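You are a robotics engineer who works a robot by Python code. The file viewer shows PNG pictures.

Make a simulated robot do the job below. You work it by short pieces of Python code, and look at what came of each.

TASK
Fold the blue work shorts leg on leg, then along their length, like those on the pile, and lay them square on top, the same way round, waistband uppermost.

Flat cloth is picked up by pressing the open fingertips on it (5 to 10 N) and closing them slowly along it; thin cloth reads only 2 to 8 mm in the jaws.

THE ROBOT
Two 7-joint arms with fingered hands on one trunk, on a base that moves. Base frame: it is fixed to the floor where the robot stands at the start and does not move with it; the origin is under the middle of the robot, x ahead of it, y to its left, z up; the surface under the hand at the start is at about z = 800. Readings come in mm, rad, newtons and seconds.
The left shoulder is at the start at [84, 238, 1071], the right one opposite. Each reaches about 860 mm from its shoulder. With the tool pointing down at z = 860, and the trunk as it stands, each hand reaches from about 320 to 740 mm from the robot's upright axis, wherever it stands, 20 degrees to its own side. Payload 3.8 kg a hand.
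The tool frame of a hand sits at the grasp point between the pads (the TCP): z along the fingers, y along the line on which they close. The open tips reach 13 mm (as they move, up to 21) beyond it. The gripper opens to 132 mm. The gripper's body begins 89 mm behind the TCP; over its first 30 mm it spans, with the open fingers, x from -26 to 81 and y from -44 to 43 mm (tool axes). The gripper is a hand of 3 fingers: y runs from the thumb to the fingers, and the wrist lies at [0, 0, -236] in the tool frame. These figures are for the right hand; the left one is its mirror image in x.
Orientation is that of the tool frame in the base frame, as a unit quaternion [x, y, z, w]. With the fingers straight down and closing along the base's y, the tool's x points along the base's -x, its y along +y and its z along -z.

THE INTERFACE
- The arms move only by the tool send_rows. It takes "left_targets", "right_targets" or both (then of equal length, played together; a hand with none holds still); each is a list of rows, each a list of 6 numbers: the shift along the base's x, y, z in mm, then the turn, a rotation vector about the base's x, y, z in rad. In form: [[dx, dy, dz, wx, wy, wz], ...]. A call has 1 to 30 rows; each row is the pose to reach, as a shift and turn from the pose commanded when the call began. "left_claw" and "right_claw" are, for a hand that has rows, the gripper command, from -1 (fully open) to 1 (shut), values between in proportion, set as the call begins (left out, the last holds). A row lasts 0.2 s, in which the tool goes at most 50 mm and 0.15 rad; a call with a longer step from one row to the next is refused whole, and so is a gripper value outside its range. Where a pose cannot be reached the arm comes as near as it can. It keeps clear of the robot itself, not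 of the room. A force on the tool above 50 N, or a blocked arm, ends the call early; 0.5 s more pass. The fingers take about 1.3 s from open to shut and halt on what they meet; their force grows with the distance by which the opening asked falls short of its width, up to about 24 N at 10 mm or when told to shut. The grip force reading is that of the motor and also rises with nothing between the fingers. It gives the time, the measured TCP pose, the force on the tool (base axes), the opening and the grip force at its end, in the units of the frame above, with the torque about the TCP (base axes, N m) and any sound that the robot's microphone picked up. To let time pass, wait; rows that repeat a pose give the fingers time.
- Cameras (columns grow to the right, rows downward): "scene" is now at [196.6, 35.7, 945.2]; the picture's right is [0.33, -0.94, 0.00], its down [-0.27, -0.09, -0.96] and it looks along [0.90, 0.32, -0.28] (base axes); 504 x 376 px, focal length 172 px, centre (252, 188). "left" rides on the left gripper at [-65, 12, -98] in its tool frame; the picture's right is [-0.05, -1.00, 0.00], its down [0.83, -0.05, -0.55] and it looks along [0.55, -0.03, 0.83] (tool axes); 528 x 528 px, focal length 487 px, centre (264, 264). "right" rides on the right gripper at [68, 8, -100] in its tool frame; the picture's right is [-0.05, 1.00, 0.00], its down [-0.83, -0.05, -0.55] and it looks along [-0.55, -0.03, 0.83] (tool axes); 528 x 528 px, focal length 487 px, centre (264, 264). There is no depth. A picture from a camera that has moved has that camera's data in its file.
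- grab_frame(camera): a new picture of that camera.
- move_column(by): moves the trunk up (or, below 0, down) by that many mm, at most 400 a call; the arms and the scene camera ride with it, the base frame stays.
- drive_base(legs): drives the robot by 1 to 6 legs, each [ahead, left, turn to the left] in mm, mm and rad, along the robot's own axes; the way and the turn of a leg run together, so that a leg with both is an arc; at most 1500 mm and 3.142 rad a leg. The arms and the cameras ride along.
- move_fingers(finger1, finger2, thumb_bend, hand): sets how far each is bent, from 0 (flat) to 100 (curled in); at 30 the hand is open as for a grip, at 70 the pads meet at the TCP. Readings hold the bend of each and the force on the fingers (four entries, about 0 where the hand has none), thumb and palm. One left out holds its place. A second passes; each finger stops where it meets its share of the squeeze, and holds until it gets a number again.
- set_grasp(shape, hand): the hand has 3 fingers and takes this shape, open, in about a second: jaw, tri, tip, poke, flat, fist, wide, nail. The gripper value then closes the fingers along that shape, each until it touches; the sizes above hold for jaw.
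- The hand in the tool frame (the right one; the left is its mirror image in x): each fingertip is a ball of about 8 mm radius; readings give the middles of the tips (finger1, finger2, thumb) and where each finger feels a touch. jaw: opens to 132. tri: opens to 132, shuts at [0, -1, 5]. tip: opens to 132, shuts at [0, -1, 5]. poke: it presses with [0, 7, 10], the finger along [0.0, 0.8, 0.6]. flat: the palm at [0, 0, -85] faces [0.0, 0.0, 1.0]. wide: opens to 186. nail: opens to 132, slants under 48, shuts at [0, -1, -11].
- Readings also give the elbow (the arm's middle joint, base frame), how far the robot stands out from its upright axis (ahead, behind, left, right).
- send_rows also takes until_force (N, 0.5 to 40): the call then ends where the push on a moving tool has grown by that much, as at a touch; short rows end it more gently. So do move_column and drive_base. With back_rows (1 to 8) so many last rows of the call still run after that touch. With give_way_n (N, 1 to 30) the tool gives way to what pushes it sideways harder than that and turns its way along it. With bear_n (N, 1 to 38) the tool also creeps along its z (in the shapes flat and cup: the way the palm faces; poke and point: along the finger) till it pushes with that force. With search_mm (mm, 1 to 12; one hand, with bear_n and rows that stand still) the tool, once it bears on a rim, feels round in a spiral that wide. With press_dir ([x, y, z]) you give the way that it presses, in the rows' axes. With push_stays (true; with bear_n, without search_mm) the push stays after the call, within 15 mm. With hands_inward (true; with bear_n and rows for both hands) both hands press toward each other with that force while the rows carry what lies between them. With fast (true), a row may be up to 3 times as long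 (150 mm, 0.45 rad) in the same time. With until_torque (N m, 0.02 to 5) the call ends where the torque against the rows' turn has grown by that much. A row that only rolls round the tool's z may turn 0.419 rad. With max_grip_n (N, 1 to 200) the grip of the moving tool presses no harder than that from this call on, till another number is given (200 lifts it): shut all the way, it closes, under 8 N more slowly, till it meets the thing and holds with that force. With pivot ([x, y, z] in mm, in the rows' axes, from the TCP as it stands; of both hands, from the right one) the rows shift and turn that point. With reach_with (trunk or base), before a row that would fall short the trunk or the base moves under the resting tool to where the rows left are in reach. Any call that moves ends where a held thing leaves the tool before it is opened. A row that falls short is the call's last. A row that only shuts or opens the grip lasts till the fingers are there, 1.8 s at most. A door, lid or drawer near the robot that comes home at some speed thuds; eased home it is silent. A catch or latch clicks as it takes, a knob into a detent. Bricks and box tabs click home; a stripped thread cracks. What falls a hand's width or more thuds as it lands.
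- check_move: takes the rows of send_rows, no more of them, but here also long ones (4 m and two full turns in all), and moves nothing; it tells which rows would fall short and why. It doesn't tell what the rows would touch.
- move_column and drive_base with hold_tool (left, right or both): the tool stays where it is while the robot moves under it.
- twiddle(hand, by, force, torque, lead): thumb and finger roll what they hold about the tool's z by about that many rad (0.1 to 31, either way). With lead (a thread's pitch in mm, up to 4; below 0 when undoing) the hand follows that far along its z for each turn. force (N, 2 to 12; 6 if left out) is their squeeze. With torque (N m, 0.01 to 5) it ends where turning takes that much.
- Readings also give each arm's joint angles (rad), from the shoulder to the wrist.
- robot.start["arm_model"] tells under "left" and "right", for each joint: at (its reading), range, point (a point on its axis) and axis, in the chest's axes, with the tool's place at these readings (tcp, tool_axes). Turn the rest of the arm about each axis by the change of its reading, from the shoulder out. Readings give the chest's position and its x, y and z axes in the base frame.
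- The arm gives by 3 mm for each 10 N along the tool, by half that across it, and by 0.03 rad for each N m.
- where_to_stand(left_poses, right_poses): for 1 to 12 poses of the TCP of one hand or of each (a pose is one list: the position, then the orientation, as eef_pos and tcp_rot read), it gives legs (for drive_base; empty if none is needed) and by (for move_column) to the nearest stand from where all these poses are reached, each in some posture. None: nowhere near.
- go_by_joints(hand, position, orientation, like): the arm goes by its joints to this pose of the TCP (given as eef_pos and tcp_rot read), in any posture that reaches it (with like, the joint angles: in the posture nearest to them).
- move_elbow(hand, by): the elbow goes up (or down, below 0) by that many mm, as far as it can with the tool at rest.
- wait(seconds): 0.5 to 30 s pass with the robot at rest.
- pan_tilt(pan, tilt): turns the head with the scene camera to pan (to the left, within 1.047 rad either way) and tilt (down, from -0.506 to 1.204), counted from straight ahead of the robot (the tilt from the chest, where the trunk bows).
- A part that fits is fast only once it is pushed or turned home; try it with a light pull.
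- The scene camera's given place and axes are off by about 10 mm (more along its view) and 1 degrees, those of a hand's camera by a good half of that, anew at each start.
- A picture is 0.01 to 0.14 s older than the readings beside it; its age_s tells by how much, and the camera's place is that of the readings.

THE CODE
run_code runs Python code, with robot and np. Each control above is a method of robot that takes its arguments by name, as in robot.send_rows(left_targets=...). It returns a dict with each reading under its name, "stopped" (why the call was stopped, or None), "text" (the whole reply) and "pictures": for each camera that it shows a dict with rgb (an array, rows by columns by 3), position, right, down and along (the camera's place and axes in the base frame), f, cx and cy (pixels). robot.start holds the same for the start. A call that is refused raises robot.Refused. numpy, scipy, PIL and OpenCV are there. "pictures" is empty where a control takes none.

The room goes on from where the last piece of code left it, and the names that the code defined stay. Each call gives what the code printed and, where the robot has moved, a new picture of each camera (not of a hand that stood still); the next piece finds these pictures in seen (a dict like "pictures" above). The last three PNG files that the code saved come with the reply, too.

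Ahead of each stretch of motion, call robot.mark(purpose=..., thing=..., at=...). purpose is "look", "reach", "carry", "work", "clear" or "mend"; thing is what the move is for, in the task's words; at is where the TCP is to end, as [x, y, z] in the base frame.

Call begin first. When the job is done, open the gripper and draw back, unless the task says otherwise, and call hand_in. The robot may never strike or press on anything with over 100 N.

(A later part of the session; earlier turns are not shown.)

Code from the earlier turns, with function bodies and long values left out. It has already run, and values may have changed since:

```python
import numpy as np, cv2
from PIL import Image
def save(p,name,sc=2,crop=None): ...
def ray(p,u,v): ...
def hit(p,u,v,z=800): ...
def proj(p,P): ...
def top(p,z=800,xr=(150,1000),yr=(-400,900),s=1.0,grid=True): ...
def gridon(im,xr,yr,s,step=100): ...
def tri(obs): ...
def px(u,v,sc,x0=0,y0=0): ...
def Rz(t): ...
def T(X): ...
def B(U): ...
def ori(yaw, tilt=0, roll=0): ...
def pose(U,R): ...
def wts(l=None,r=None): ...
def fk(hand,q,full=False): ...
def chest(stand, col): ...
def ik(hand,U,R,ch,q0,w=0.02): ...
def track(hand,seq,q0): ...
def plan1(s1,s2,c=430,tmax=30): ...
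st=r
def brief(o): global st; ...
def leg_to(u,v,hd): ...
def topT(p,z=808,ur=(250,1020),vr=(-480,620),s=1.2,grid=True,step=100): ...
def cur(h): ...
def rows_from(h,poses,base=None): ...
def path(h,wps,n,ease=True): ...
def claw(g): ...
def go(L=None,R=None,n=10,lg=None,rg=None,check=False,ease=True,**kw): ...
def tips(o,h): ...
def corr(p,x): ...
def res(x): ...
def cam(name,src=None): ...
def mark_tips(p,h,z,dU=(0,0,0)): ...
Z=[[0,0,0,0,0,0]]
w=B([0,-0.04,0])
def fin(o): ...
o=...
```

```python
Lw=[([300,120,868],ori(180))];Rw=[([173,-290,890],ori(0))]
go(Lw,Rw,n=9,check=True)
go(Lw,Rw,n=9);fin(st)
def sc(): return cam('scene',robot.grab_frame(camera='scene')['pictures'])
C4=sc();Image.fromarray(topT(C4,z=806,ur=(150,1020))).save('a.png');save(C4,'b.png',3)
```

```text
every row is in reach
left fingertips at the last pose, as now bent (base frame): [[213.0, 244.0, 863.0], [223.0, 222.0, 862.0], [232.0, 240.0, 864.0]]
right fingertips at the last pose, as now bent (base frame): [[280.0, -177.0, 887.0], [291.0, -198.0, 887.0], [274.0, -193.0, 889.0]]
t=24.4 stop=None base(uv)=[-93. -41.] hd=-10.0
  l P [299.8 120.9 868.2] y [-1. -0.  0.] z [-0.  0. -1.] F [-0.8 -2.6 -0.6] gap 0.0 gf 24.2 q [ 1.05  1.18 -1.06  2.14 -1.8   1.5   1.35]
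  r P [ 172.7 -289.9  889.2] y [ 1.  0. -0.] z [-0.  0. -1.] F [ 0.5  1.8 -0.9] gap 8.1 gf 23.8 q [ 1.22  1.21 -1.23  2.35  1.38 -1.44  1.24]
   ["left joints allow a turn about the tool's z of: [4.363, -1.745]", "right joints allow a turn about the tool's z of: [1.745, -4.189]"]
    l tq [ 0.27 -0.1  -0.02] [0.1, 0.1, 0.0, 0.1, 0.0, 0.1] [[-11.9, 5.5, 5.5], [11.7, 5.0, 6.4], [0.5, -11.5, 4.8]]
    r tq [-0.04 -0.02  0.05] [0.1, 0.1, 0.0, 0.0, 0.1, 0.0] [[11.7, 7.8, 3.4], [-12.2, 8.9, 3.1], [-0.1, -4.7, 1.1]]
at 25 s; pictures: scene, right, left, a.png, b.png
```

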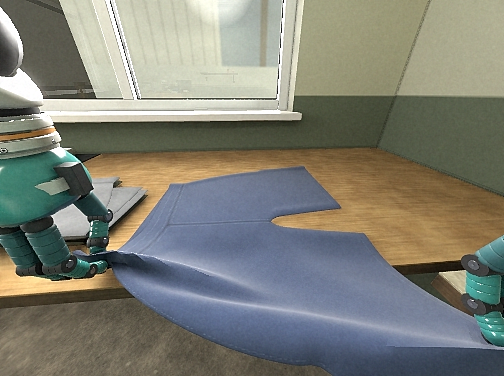

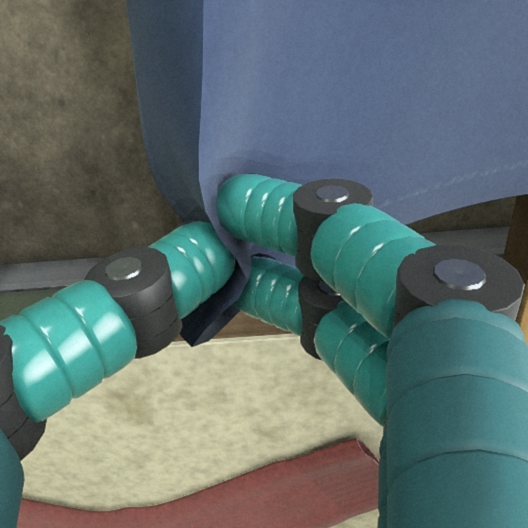

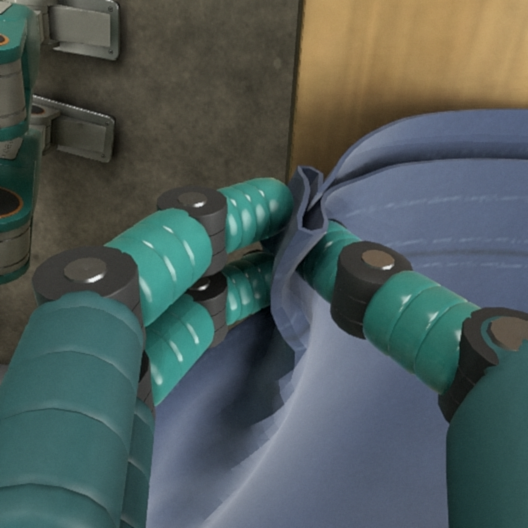

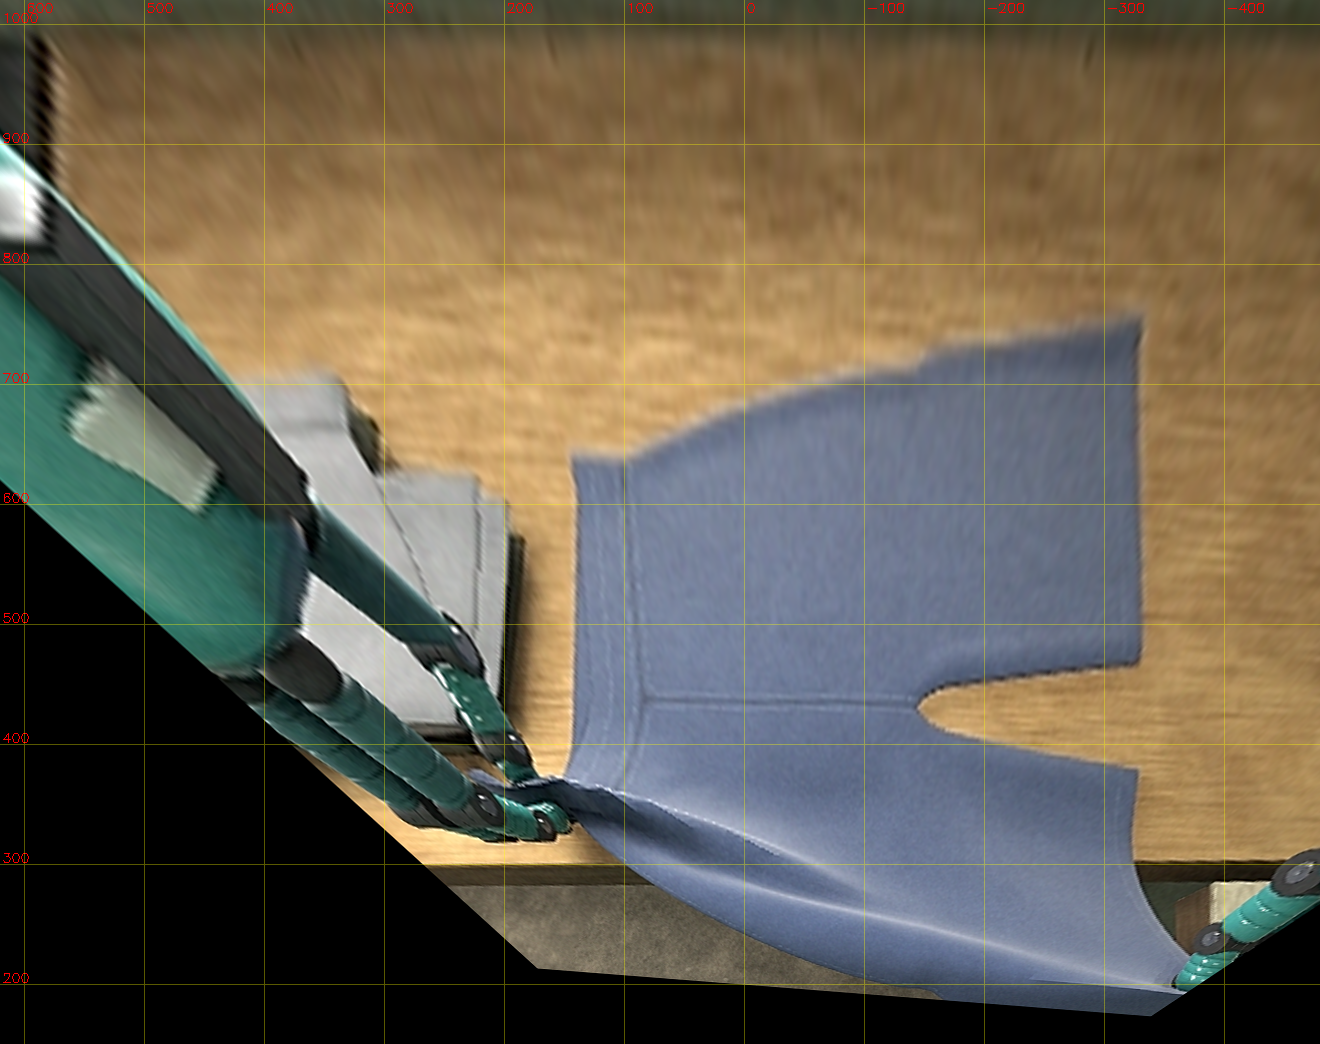

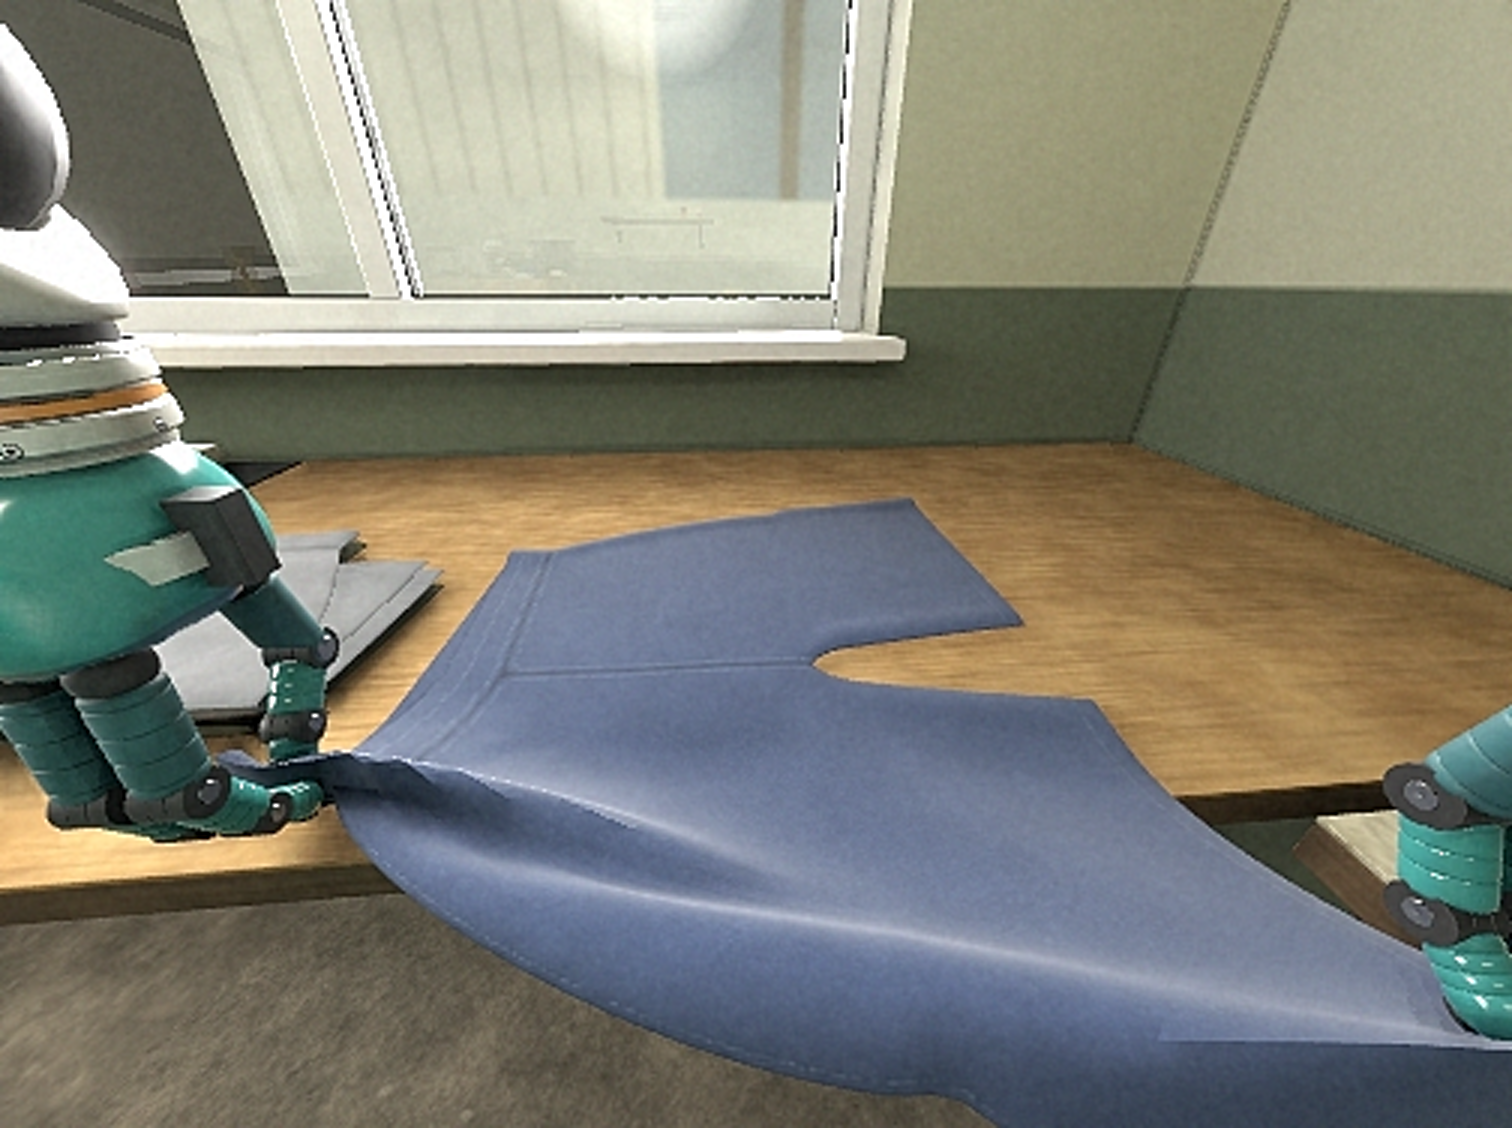

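```python
c=433
def arcp(a,rad,v): return [c-rad*np.cos(np.radians(a)),v,807+rad*np.sin(np.radians(a))]
Lw=[(arcp(a,146,120),ori(180)) for a in (43,61,79,97)];Rw=[(arcp(a,268,-290),ori(0)) for a in (37,57,77,97)]
go(Lw,Rw,n=14,check=True)
go(Lw,Rw,n=14);fin(st)
C5=sc();save(C5,'b.png',3)
```

```text
every row is in reach
left fingertips at the last pose, as now bent (base frame): [[350.0, 306.0, 947.0], [360.0, 284.0, 946.0], [370.0, 302.0, 948.0]]
right fingertips at the last pose, as now bent (base frame): [[547.0, -54.0, 1070.0], [558.0, -76.0, 1070.0], [540.0, -71.0, 1072.0]]
t=28.0 stop=None base(uv)=[-93. -41.] hd=-10.0
  l P [451.  119.7 951.4] y [-1. -0. -0.] z [ 0. -0. -1.] F [-1.  -2.4 -0.2] gap 0.0 gf 23.7 q [ 1.31  1.03 -1.    1.55 -1.66  1.65  0.95]
  r P [ 465.2 -289.7 1073. ] y [ 1. -0. -0.] z [-0. -0. -1.] F [-0.4  1.2 -1.1] gap 7.8 gf 24.3 q [ 1.77  0.64 -1.18  0.88  1.61 -1.77  0.45]
   ["left joints allow a turn about the tool's z of: [3.84, -2.094]", "right joints allow a turn about the tool's z of: [2.443, -3.316]"]
    l tq [ 0.31 -0.14 -0.02] [0.0, 0.0, 0.0, 0.0, 0.0, 0.0] [[-11.9, 5.5, 5.5], [11.7, 5.0, 6.4], [0.5, -11.5, 4.8]]
    r tq [-0.05 -0.04  0.06] [0.0, 0.0, 0.0, 0.0, 0.0, 0.0] [[11.7, 7.8, 3.4], [-11.5, 8.5, 3.3], [-0.1, -4.7, 1.1]]
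at 29 s; pictures: scene, right, left, b.png
```

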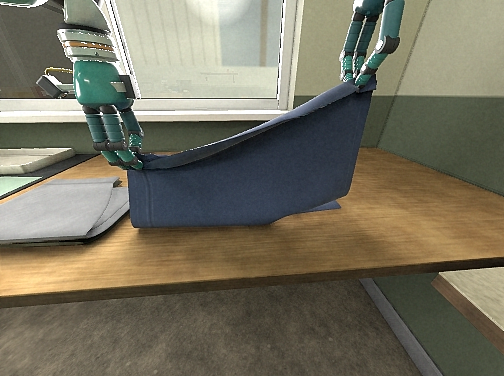

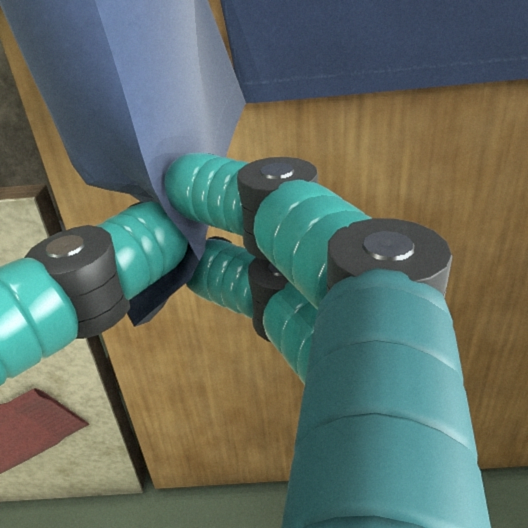

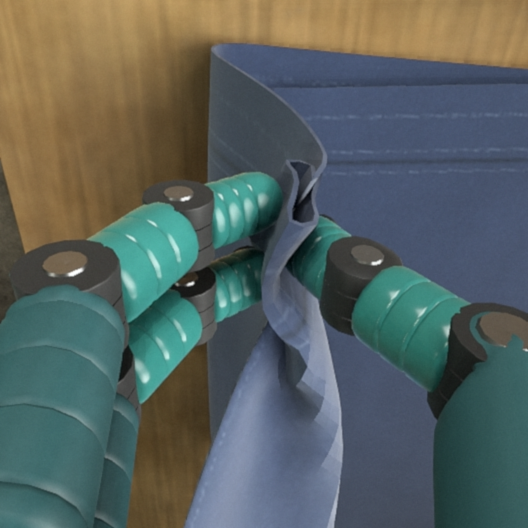

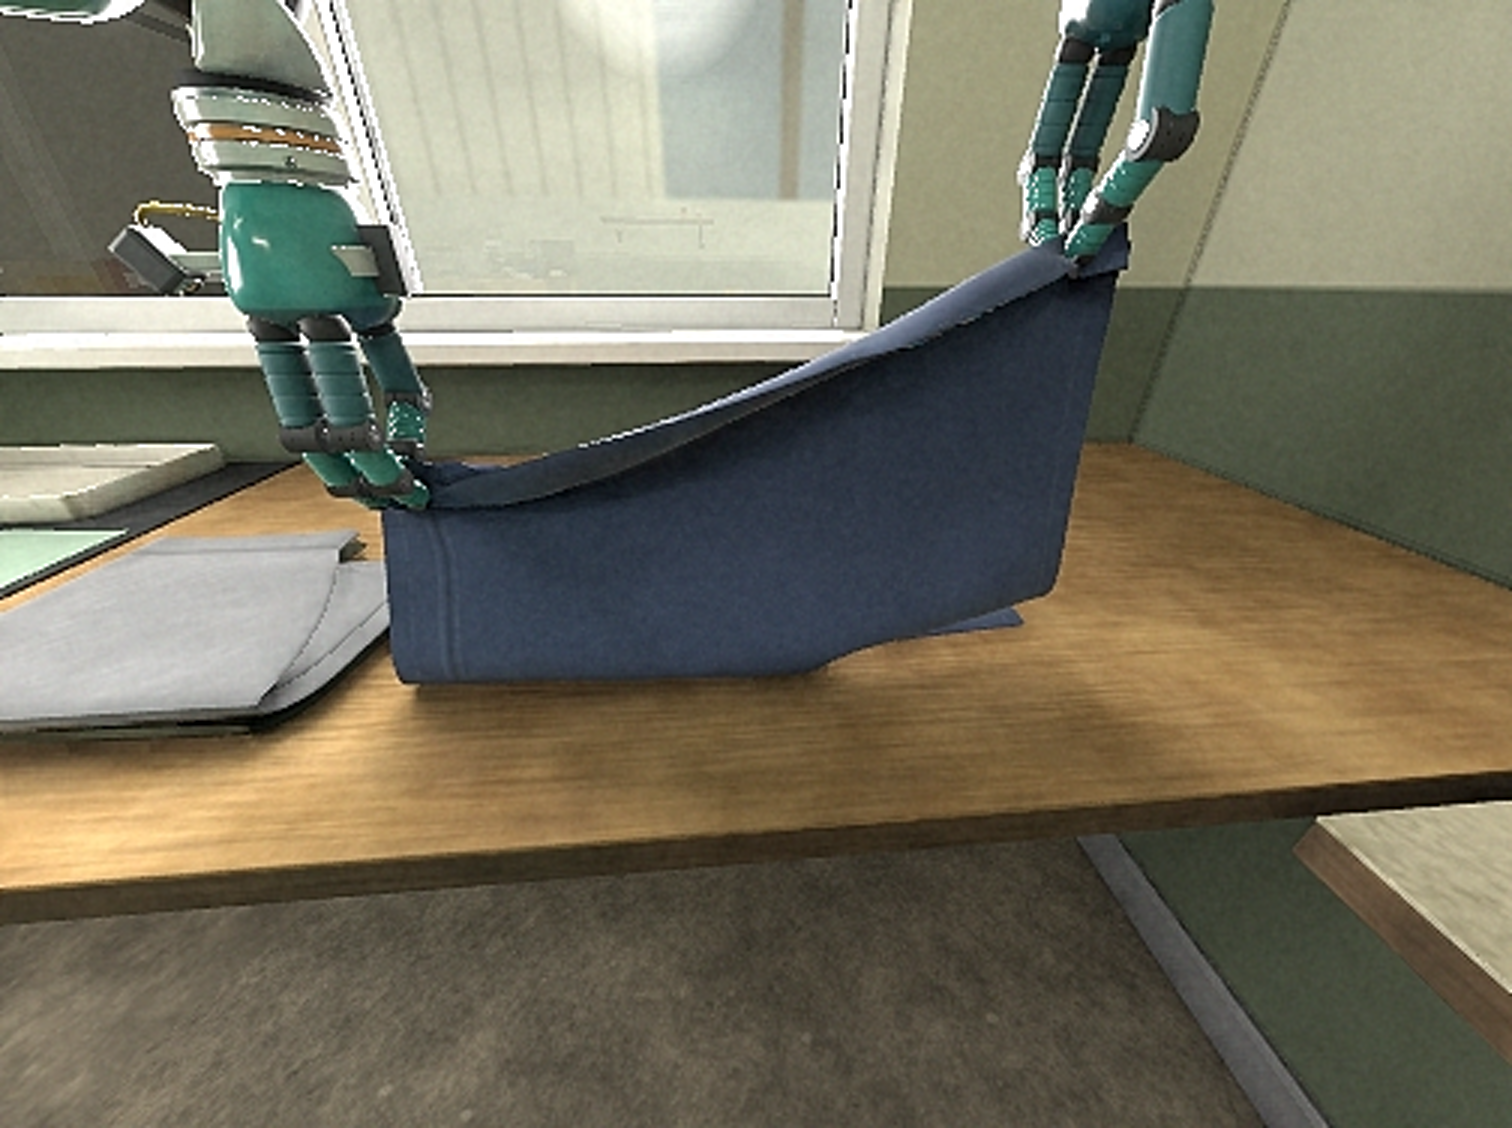

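```python
for col in (105,70,40):
  s2=chest((145,-125,9),col)
  for h,v,rad,yaw,sg in (('left',120,155,180,1),('right',-290,275,0,-1)):
    track(h,[(str(a),arcp(a,rad,v),ori(yaw,sg*tl),s2) for a,tl in ((97,0),(140,15),(175,28))],st[h+'_joint angles'])
l=leg_to(145,-125,9);print(l)
brief(robot.drive_base(legs=[l],hold_tool='both'));fin(st)
```

```text
left 97 [ 1.24  1.17 -0.97  2.26 -1.58  1.65  1.19] 0 0 elbow [ 313.  384. 1174.]
left 140 [ 1.3   0.84 -1.09  1.56 -1.55  1.76  0.82] 0 0 elbow [ 384.  313. 1137.]
left 175 [ 1.32  0.51 -1.2   0.87 -1.58  1.81  0.46] 0 0 elbow [ 425.  221. 1096.]
right 97 [ 1.72  1.45 -1.13  2.37  2.   -1.59  1.49] 0 0 elbow [ 416. -584. 1297.]
right 140 [ 1.55  1.06 -1.31  1.47  1.87 -1.68  0.9 ] 0 0 elbow [ 496. -504. 1224.]
right 175 [ 1.43  0.4  -1.43  0.19  1.82 -1.77  0.21] 3 1 elbow [ 522. -322. 1115.]
left 97 [ 1.38  1.23 -0.87  2.33 -1.46  1.71  1.25] 0 0 elbow [ 330.  389. 1152.]
left 140 [ 1.43  0.93 -1.03  1.68 -1.49  1.82  0.9 ] 0 0 elbow [ 398.  327. 1113.]
left 175 [ 1.42  0.66 -1.15  1.12 -1.53  1.86  0.6 ] 0 0 elbow [ 435.  257. 1070.]
right 97 [ 1.9   1.5  -1.04  2.37  2.13 -1.68  1.52] 0 0 elbow [ 427. -583. 1269.]
right 140 [ 1.69  1.16 -1.26  1.57  1.92 -1.75  0.97] 0 0 elbow [ 507. -514. 1201.]
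right 175 [ 1.54  0.7  -1.37  0.71  1.84 -1.78  0.48] 0 0 elbow [ 547. -398. 1105.]
left 97 [ 1.51  1.28 -0.78  2.37 -1.34  1.76  1.3 ] 0 0 elbow [ 346.  392. 1134.]
left 140 [ 1.54  1.   -0.97  1.76 -1.42  1.88  0.97] 0 0 elbow [ 411.  337. 1092.]
left 175 [ 1.51  0.76 -1.1   1.28 -1.48  1.91  0.7 ] 0 0 elbow [ 445.  279. 1048.]
right 97 [ 2.05  1.53 -0.97  2.35  2.24 -1.75  1.56] 0 0 elbow [ 441. -579. 1244.]
right 140 [ 1.81  1.23 -1.21  1.63  1.96 -1.81  1.02] 0 0 elbow [ 516. -520. 1179.]
right 175 [ 1.64  0.85 -1.33  0.94  1.87 -1.8   0.61] 0 0 elbow [ 559. -431. 1090.]
[239.62795344143888, -82.83251584678469, 0.3311759579220891]
t=35.7 stop=None base(uv)=[ 139. -127.] hd=8.2
  l P [453.4 117.4 951.6] y [-1.    0.01  0.  ] z [-0. -0. -1.] F [-0.5 -2.2 -0.6] gap 0.0 gf 23.8 q [ 1.23  1.16 -0.98  2.25 -1.6   1.63  1.18]
  r P [ 464.5 -291.9 1073.2] y [ 1.   -0.01  0.  ] z [ 0. -0. -1.] F [-0.3  0.9 -1.6] gap 7.8 gf 24.0 q [ 1.59  1.4  -0.98  2.36  1.96 -1.66  1.52]
    l tq [ 0.29 -0.04  0.  ] [0.0, 0.0, 0.0, 0.1, 0.1, 0.0] [[-11.9, 5.5, 5.5], [11.7, 5.0, 6.4], [0.5, -11.5, 4.8]]
    r tq [-0.02 -0.    0.05] [0.0, 0.0, 0.0, 0.1, 0.1, 0.0] [[11.7, 7.8, 3.4], [-11.5, 8.5, 3.3], [-0.1, -4.7, 1.1]]
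at 36 s; pictures: scene
```

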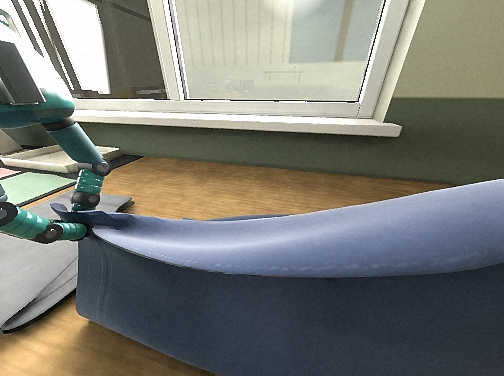

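```python
robot.mark(purpose="work",thing="blue work shorts: fold leg on leg",at=list(map(float,B([700,-290,835]))))
brief(robot.pan_tilt(pan=-0.14,tilt=0.95))
Lw=[(arcp(a,rd,120),ori(180,t)) for a,t,rd in ((115,7,149),(133,14,152),(150,21,155))];Rw=[(arcp(a,rd,-290),ori(0,-t)) for a,t,rd in ((118,7,268),(139,14,268),(160,21,268))]
go(Lw,Rw,n=12,check=True)
go(Lw+[([590,120,835],ori(180,28))],Rw+[([705,-290,835],ori(0,-28))],n=16,check=True)
```

```text
t=37.8 stop=None base(uv)=[ 140. -127.] hd=8.2
  l P [453.1 117.7 951.4] y [-1.    0.01  0.  ] z [-0. -0. -1.] F [-0.4 -2.  -0.4] gap 0.0 gf 24.1 q [ 1.23  1.16 -0.99  2.25 -1.6   1.63  1.18]
  r P [ 464.4 -291.7 1073.3] y [ 1.   -0.01 -0.  ] z [-0. -0. -1.] F [-0.2  1.  -1.4] gap 7.8 gf 23.8 q [ 1.59  1.4  -0.98  2.36  1.96 -1.66  1.52]
every row is in reach
left fingertips at the last pose, as now bent (base frame): [[454.0, 354.0, 882.0], [464.0, 332.0, 881.0], [473.0, 349.0, 877.0]]
right fingertips at the last pose, as now bent (base frame): [[744.0, 36.0, 893.0], [754.0, 14.0, 893.0], [739.0, 21.0, 900.0]]
right hand would fall short: row 15, 16 (row 15: the arm is stretched; short by 3.0 mm and 0.0 rad; the last pose is in reach with the trunk moved by -100.0 mm; with reach_with the robot looks for a place from which the rows are in reach)
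left fingertips at the last pose, as now bent (base frame): [[475.0, 363.0, 833.0], [485.0, 341.0, 832.0], [493.0, 359.0, 827.0]]
right fingertips at the last pose, as now bent (base frame): [[762.0, 44.0, 829.0], [772.0, 22.0, 829.0], [757.0, 29.0, 837.0]]
at 38 s; pictures: scene
```

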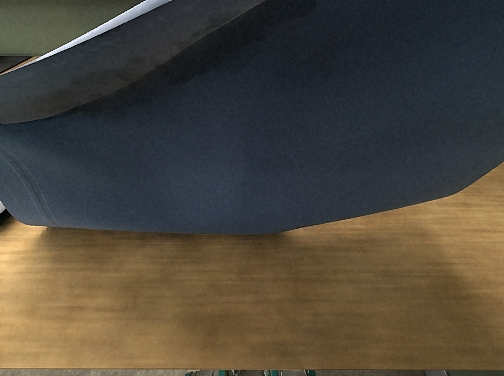

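```python
go(Lw,Rw,n=12);fin(st)
C6=sc();Image.fromarray(topT(C6,z=812,ur=(300,850),vr=(-450,300),s=1.8,step=50)).save('a.png');save(C6,'b.png',3)
```

```text
t=40.7 stop=None base(uv)=[ 140. -127.] hd=8.2
  l P [566.9 119.4 885.4] y [-0.94 -0.    0.35] z [-0.35  0.   -0.94] F [-0.5 -3.7 -2.1] gap 0.0 gf 24.3 q [ 1.33  0.74 -1.14  1.32 -1.53  1.79  0.7 ]
  r P [ 684.5 -289.8  899.2] y [ 0.94  0.   -0.35] z [-0.35  0.   -0.94] F [-0.6  0.7 -0.9] gap 7.8 gf 24.2 q [ 1.41  0.78 -1.23  0.99  1.73 -1.75  0.64]
   ["left joints allow a turn about the tool's z of: [3.665, -2.269]", "right joints allow a turn about the tool's z of: [2.269, -3.665]"]
    l tq [ 0.51  0.04 -0.2 ] [0.1, 0.0, 0.0, 0.1, 0.0, 0.0] [[-11.9, 5.1, 6.4], [11.7, 5.0, 6.4], [0.1, -10.3, 2.4]]
    r tq [0.02 0.01 0.1 ] [0.0, 0.0, 0.0, 0.0, 0.0, 0.0] [[11.7, 7.8, 3.4], [-11.5, 8.5, 3.3], [-0.1, -4.7, 1.1]]
at 41 s; pictures: scene, right, left, a.png, b.png
```

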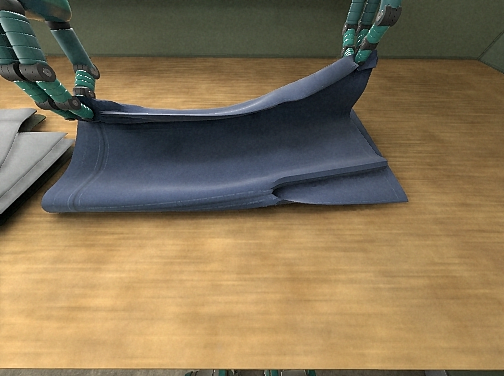

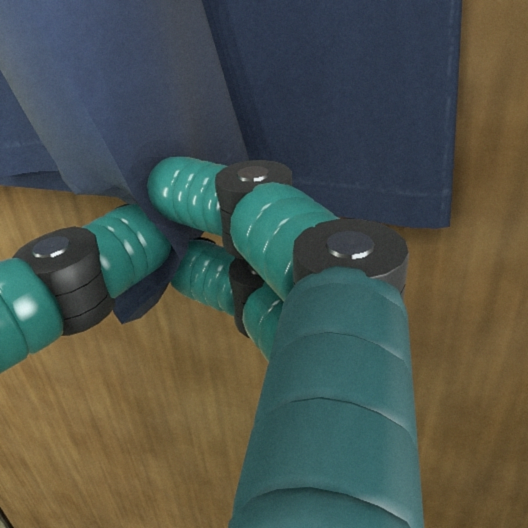

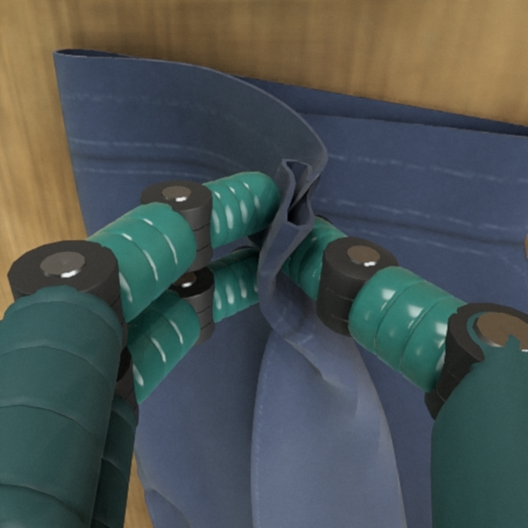

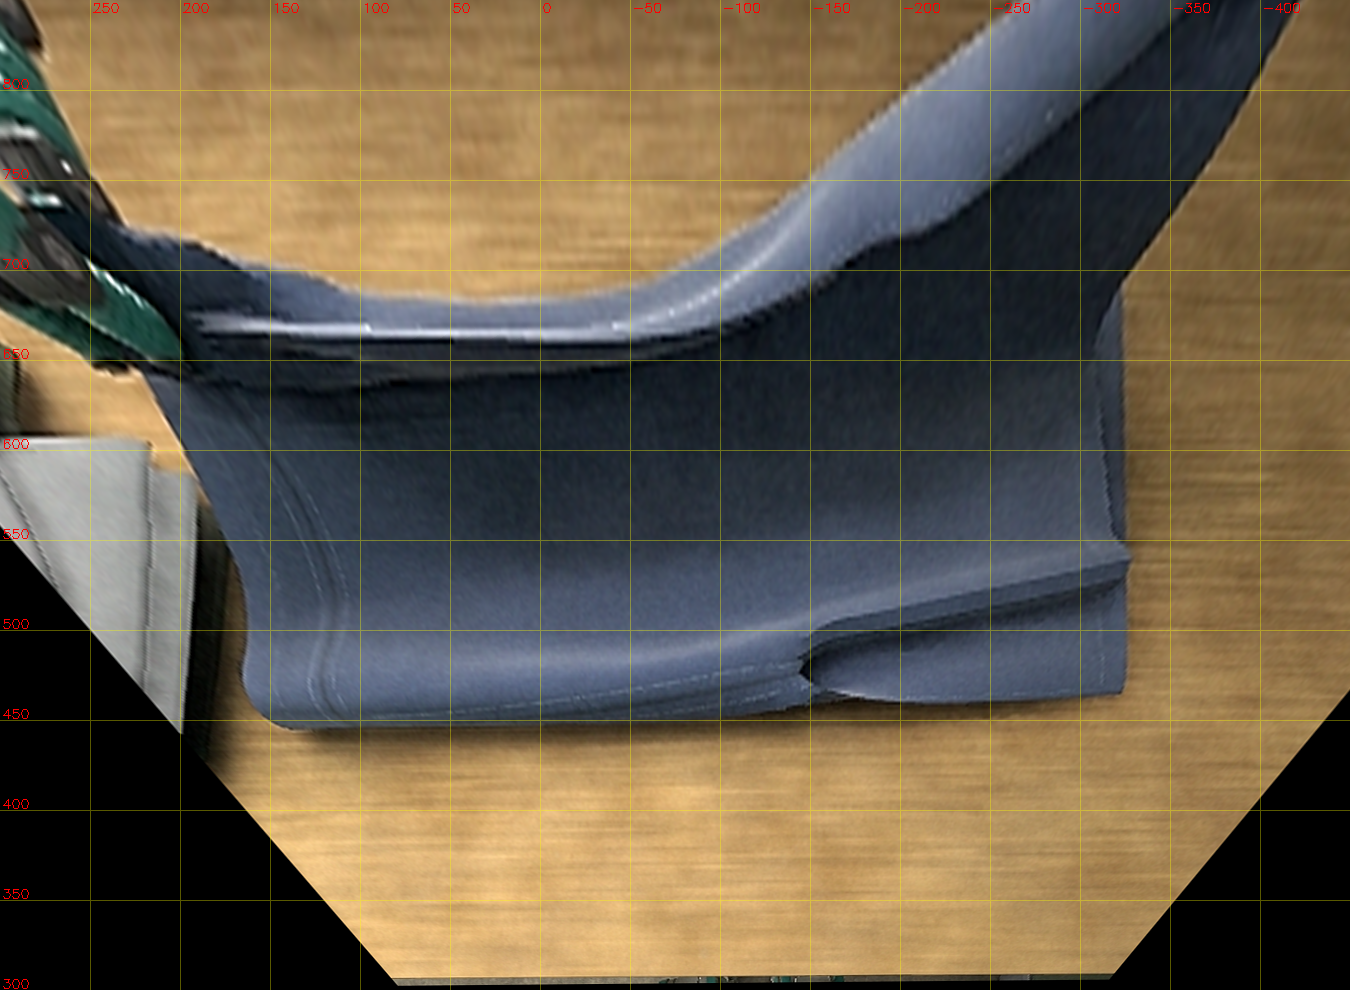

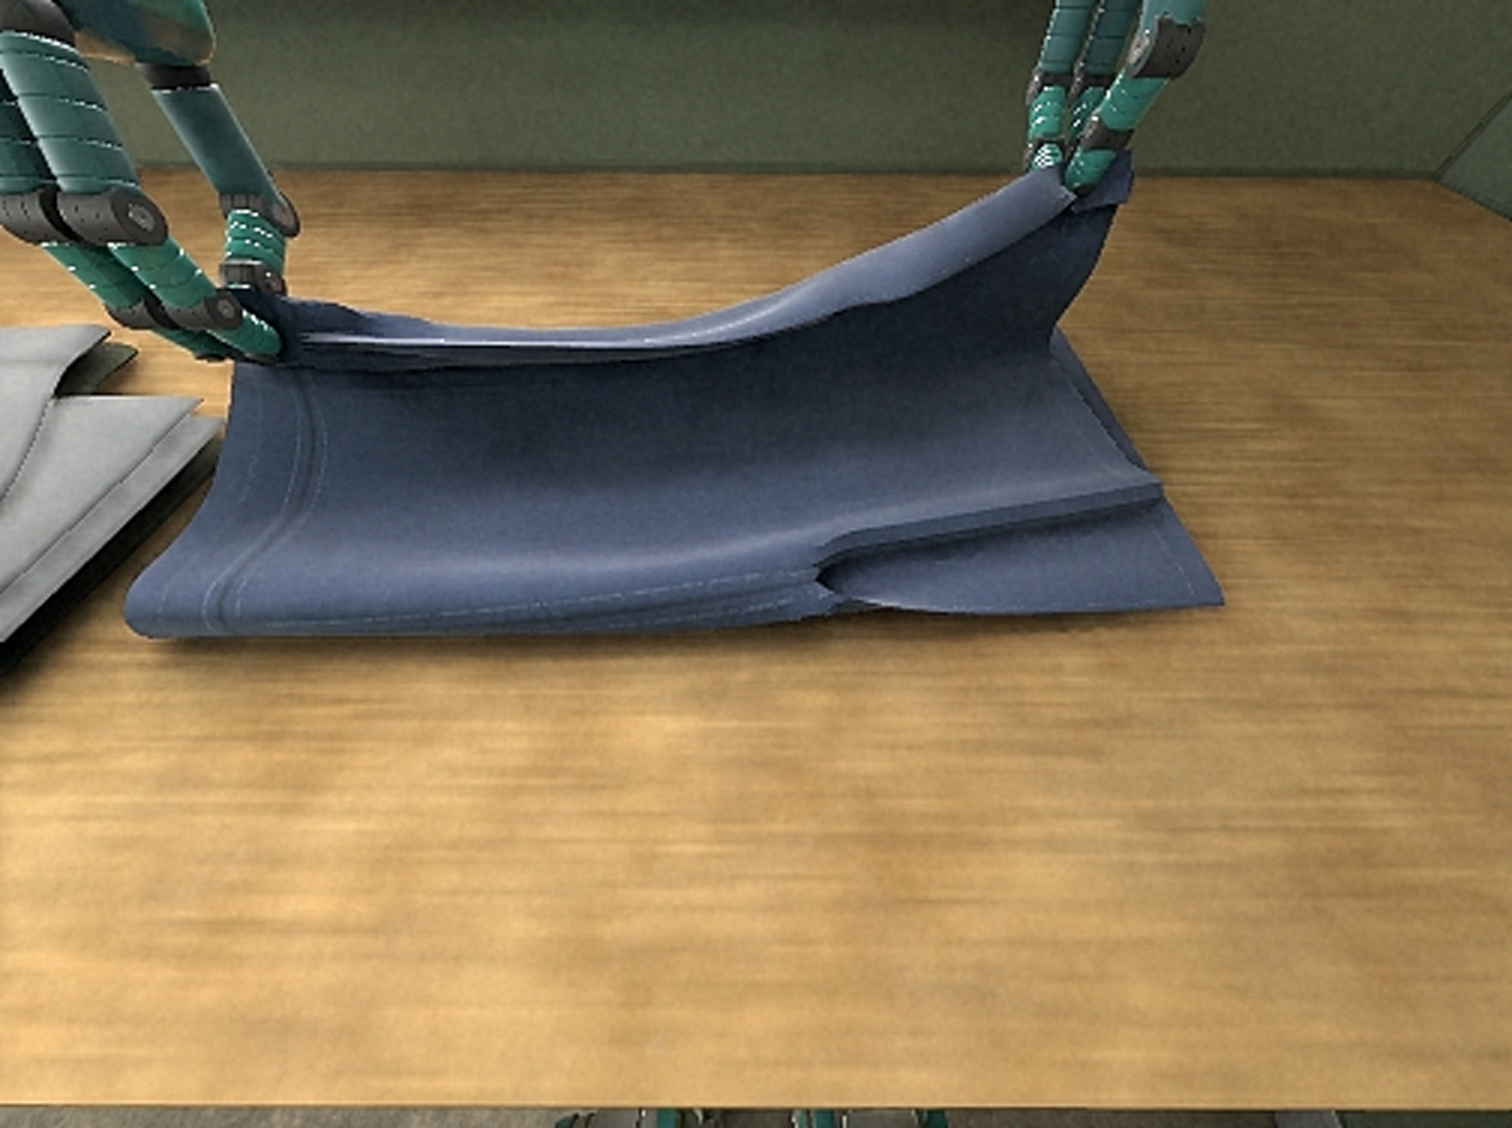

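```python
robot.mark(purpose="mend",thing="blue work shorts: lift the upper leg to line it up",at=list(map(float,B([480,-290,1060]))))
Lw=[([525,120,920],ori(180,15)),([480,120,942],ori(180,8))];Rw=[([585,-290,1000],ori(0,-15)),([478,-290,1062],ori(0,-6))]
go(Lw,Rw,n=10);fin(st)
def look(z=812,name='a.png'):
    p=sc();Image.fromarray(topT(p,z=z,ur=(300,850),vr=(-450,300),s=1.8,step=50)).save(name);save(p,'b.png',3);return p
C7=look()
```

```text
t=43.4 stop=None base(uv)=[ 140. -127.] hd=8.2
  l P [480.3 119.6 941.2] y [-0.99 -0.    0.14] z [-0.14 -0.   -0.99] F [-0.6 -3.2 -1.1] gap 0.0 gf 23.8 q [ 1.26  1.06 -1.03  2.   -1.52  1.7   1.05]
  r P [ 478.1 -290.4 1061.7] y [ 0.99 -0.01 -0.1 ] z [-0.1  -0.   -0.99] F [-0.3  0.8 -1.3] gap 7.8 gf 24.3 q [ 1.52  1.35 -0.98  2.24  1.98 -1.7   1.44]
   ["left joints allow a turn about the tool's z of: [4.014, -1.92]", "right joints allow a turn about the tool's z of: [1.571, -4.538]"]
    l tq [ 0.41 -0.02 -0.08] [0.0, 0.0, 0.0, 0.1, 0.0, 0.0] [[-11.9, 5.1, 6.4], [11.7, 5.0, 6.4], [0.1, -10.3, 2.4]]
    r tq [0.02 0.01 0.07] [0.1, 0.0, 0.1, 0.0, 0.0, 0.0] [[11.7, 7.8, 3.4], [-11.5, 8.5, 3.3], [-0.1, -4.7, 1.1]]
at 44 s; pictures: scene, right, left, a.png, b.png
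```

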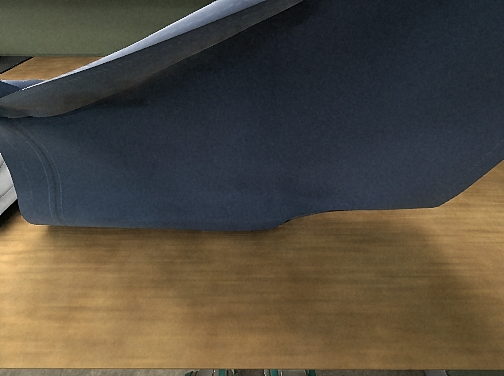

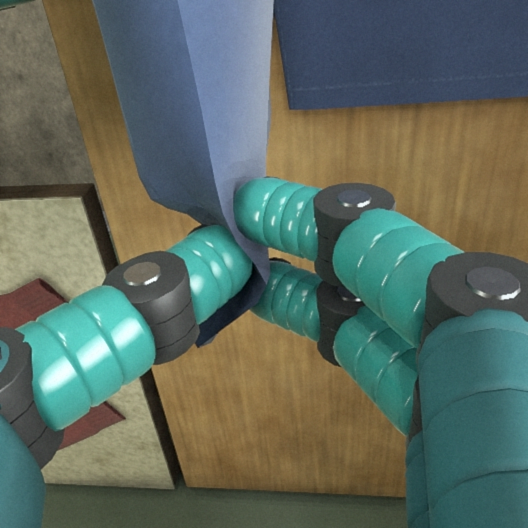

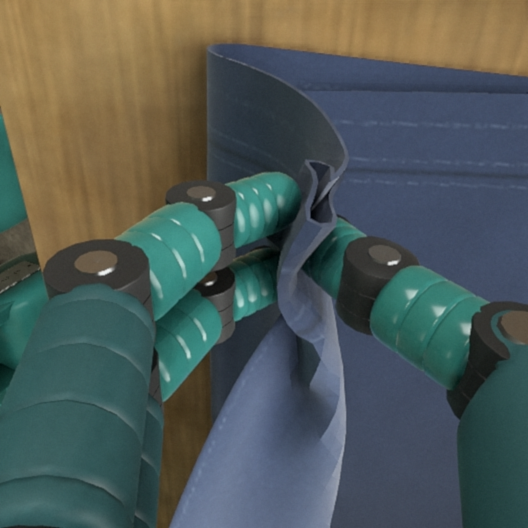

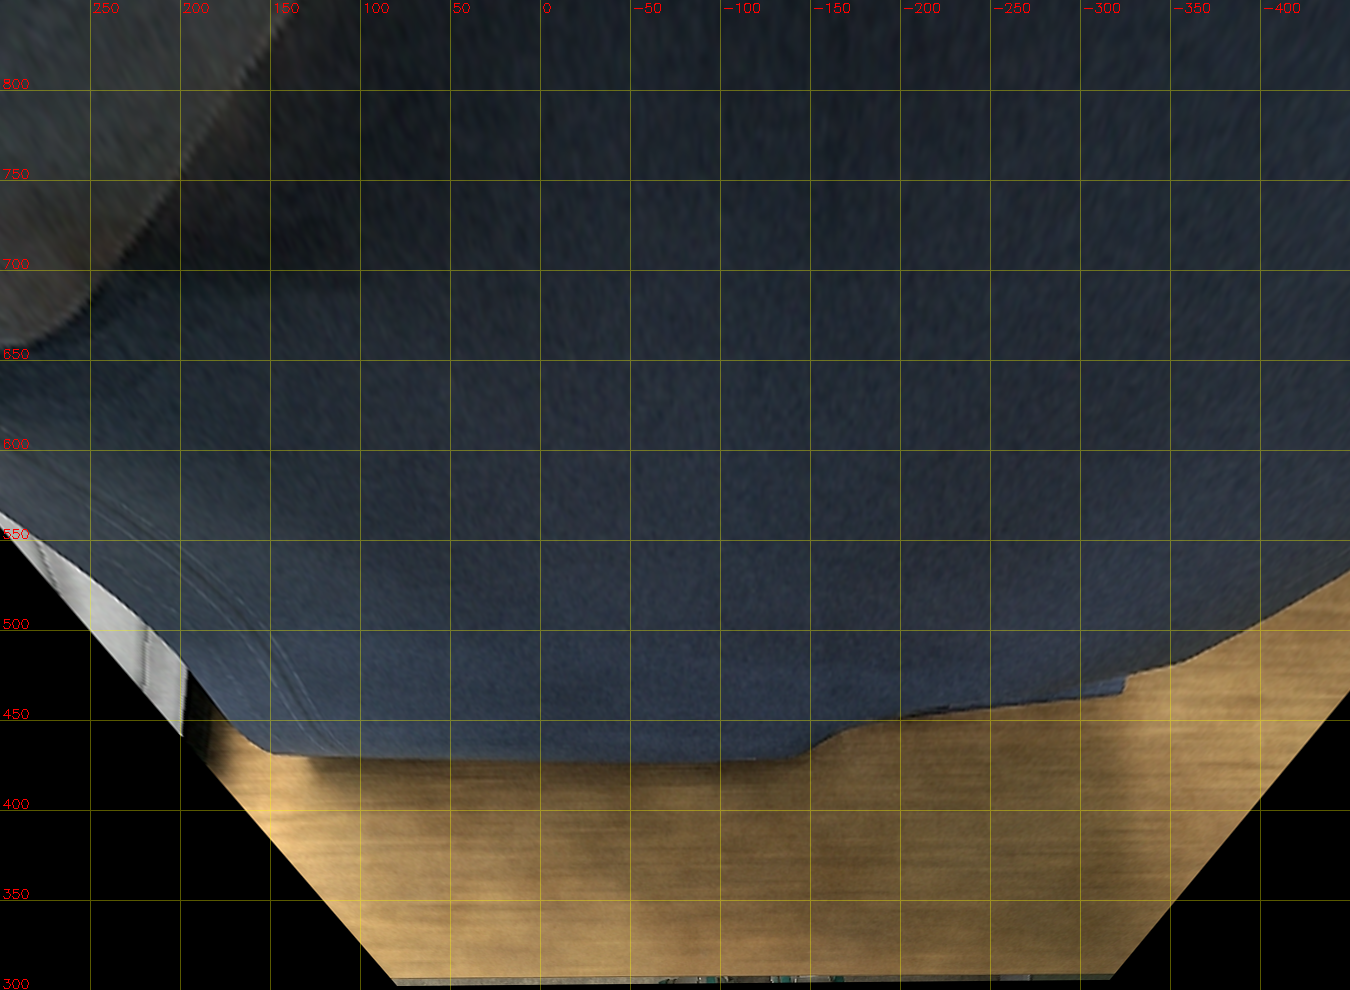

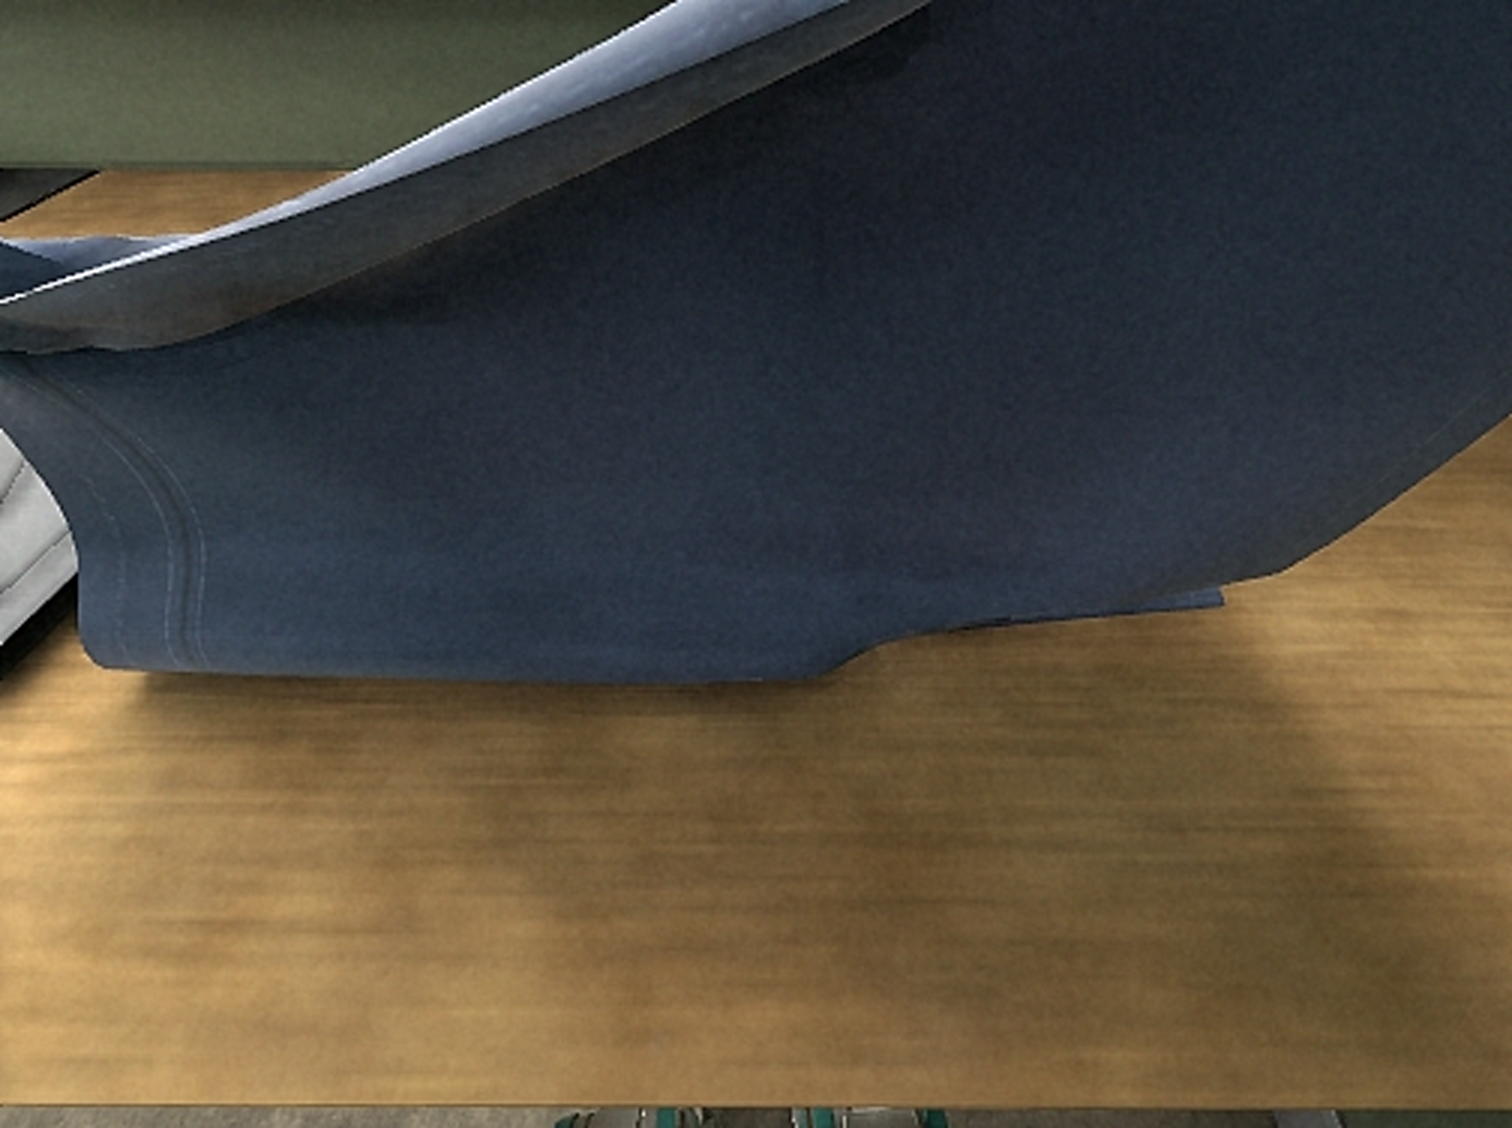

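```python
robot.mark(purpose="work",thing="blue work shorts: fold leg on leg",at=list(map(float,B([690,-290,838]))))
Lw=[([500,120,922],ori(180,11)),([522,120,903],ori(180,15)),([545,120,885],ori(180,19))];Rw=[([505,-290,1012],ori(0,-11)),([555,-290,965],ori(0,-16)),([608,-290,916],ori(0,-21))]
go(Lw,Rw,n=10);fin(st)
C8=look(818)
```

```text
t=47.1 stop=None base(uv)=[ 140. -127.] hd=8.2
  l P [545.7 120.1 885.4] y [-0.95  0.    0.32] z [-0.32  0.   -0.95] F [-0.6 -3.9 -1.9] gap 0.0 gf 23.6 q [ 1.3   0.82 -1.13  1.49 -1.53  1.76  0.78]
  r P [ 608.8 -290.5  916.3] y [ 0.93  0.01 -0.36] z [-0.36  0.   -0.93] F [-0.3  0.6 -0.8] gap 7.8 gf 24.0 q [ 1.35  1.   -1.2   1.48  1.8  -1.71  0.92]
   ["left joints allow a turn about the tool's z of: [3.665, -2.269]", "right joints allow a turn about the tool's z of: [2.094, -3.84]"]
    l tq [ 0.54  0.   -0.18] [0.1, 0.0, 0.0, 0.1, 0.1, 0.0] [[-11.9, 5.1, 6.4], [11.7, 5.0, 6.4], [0.1, -10.3, 2.4]]
    r tq [0.   0.03 0.1 ] [0.1, 0.1, 0.1, 0.0, 0.0, 0.0] [[11.7, 7.8, 3.4], [-11.5, 8.5, 3.3], [-0.1, -4.7, 1.1]]
at 47 s; pictures: scene, right, left, a.png, b.png
```

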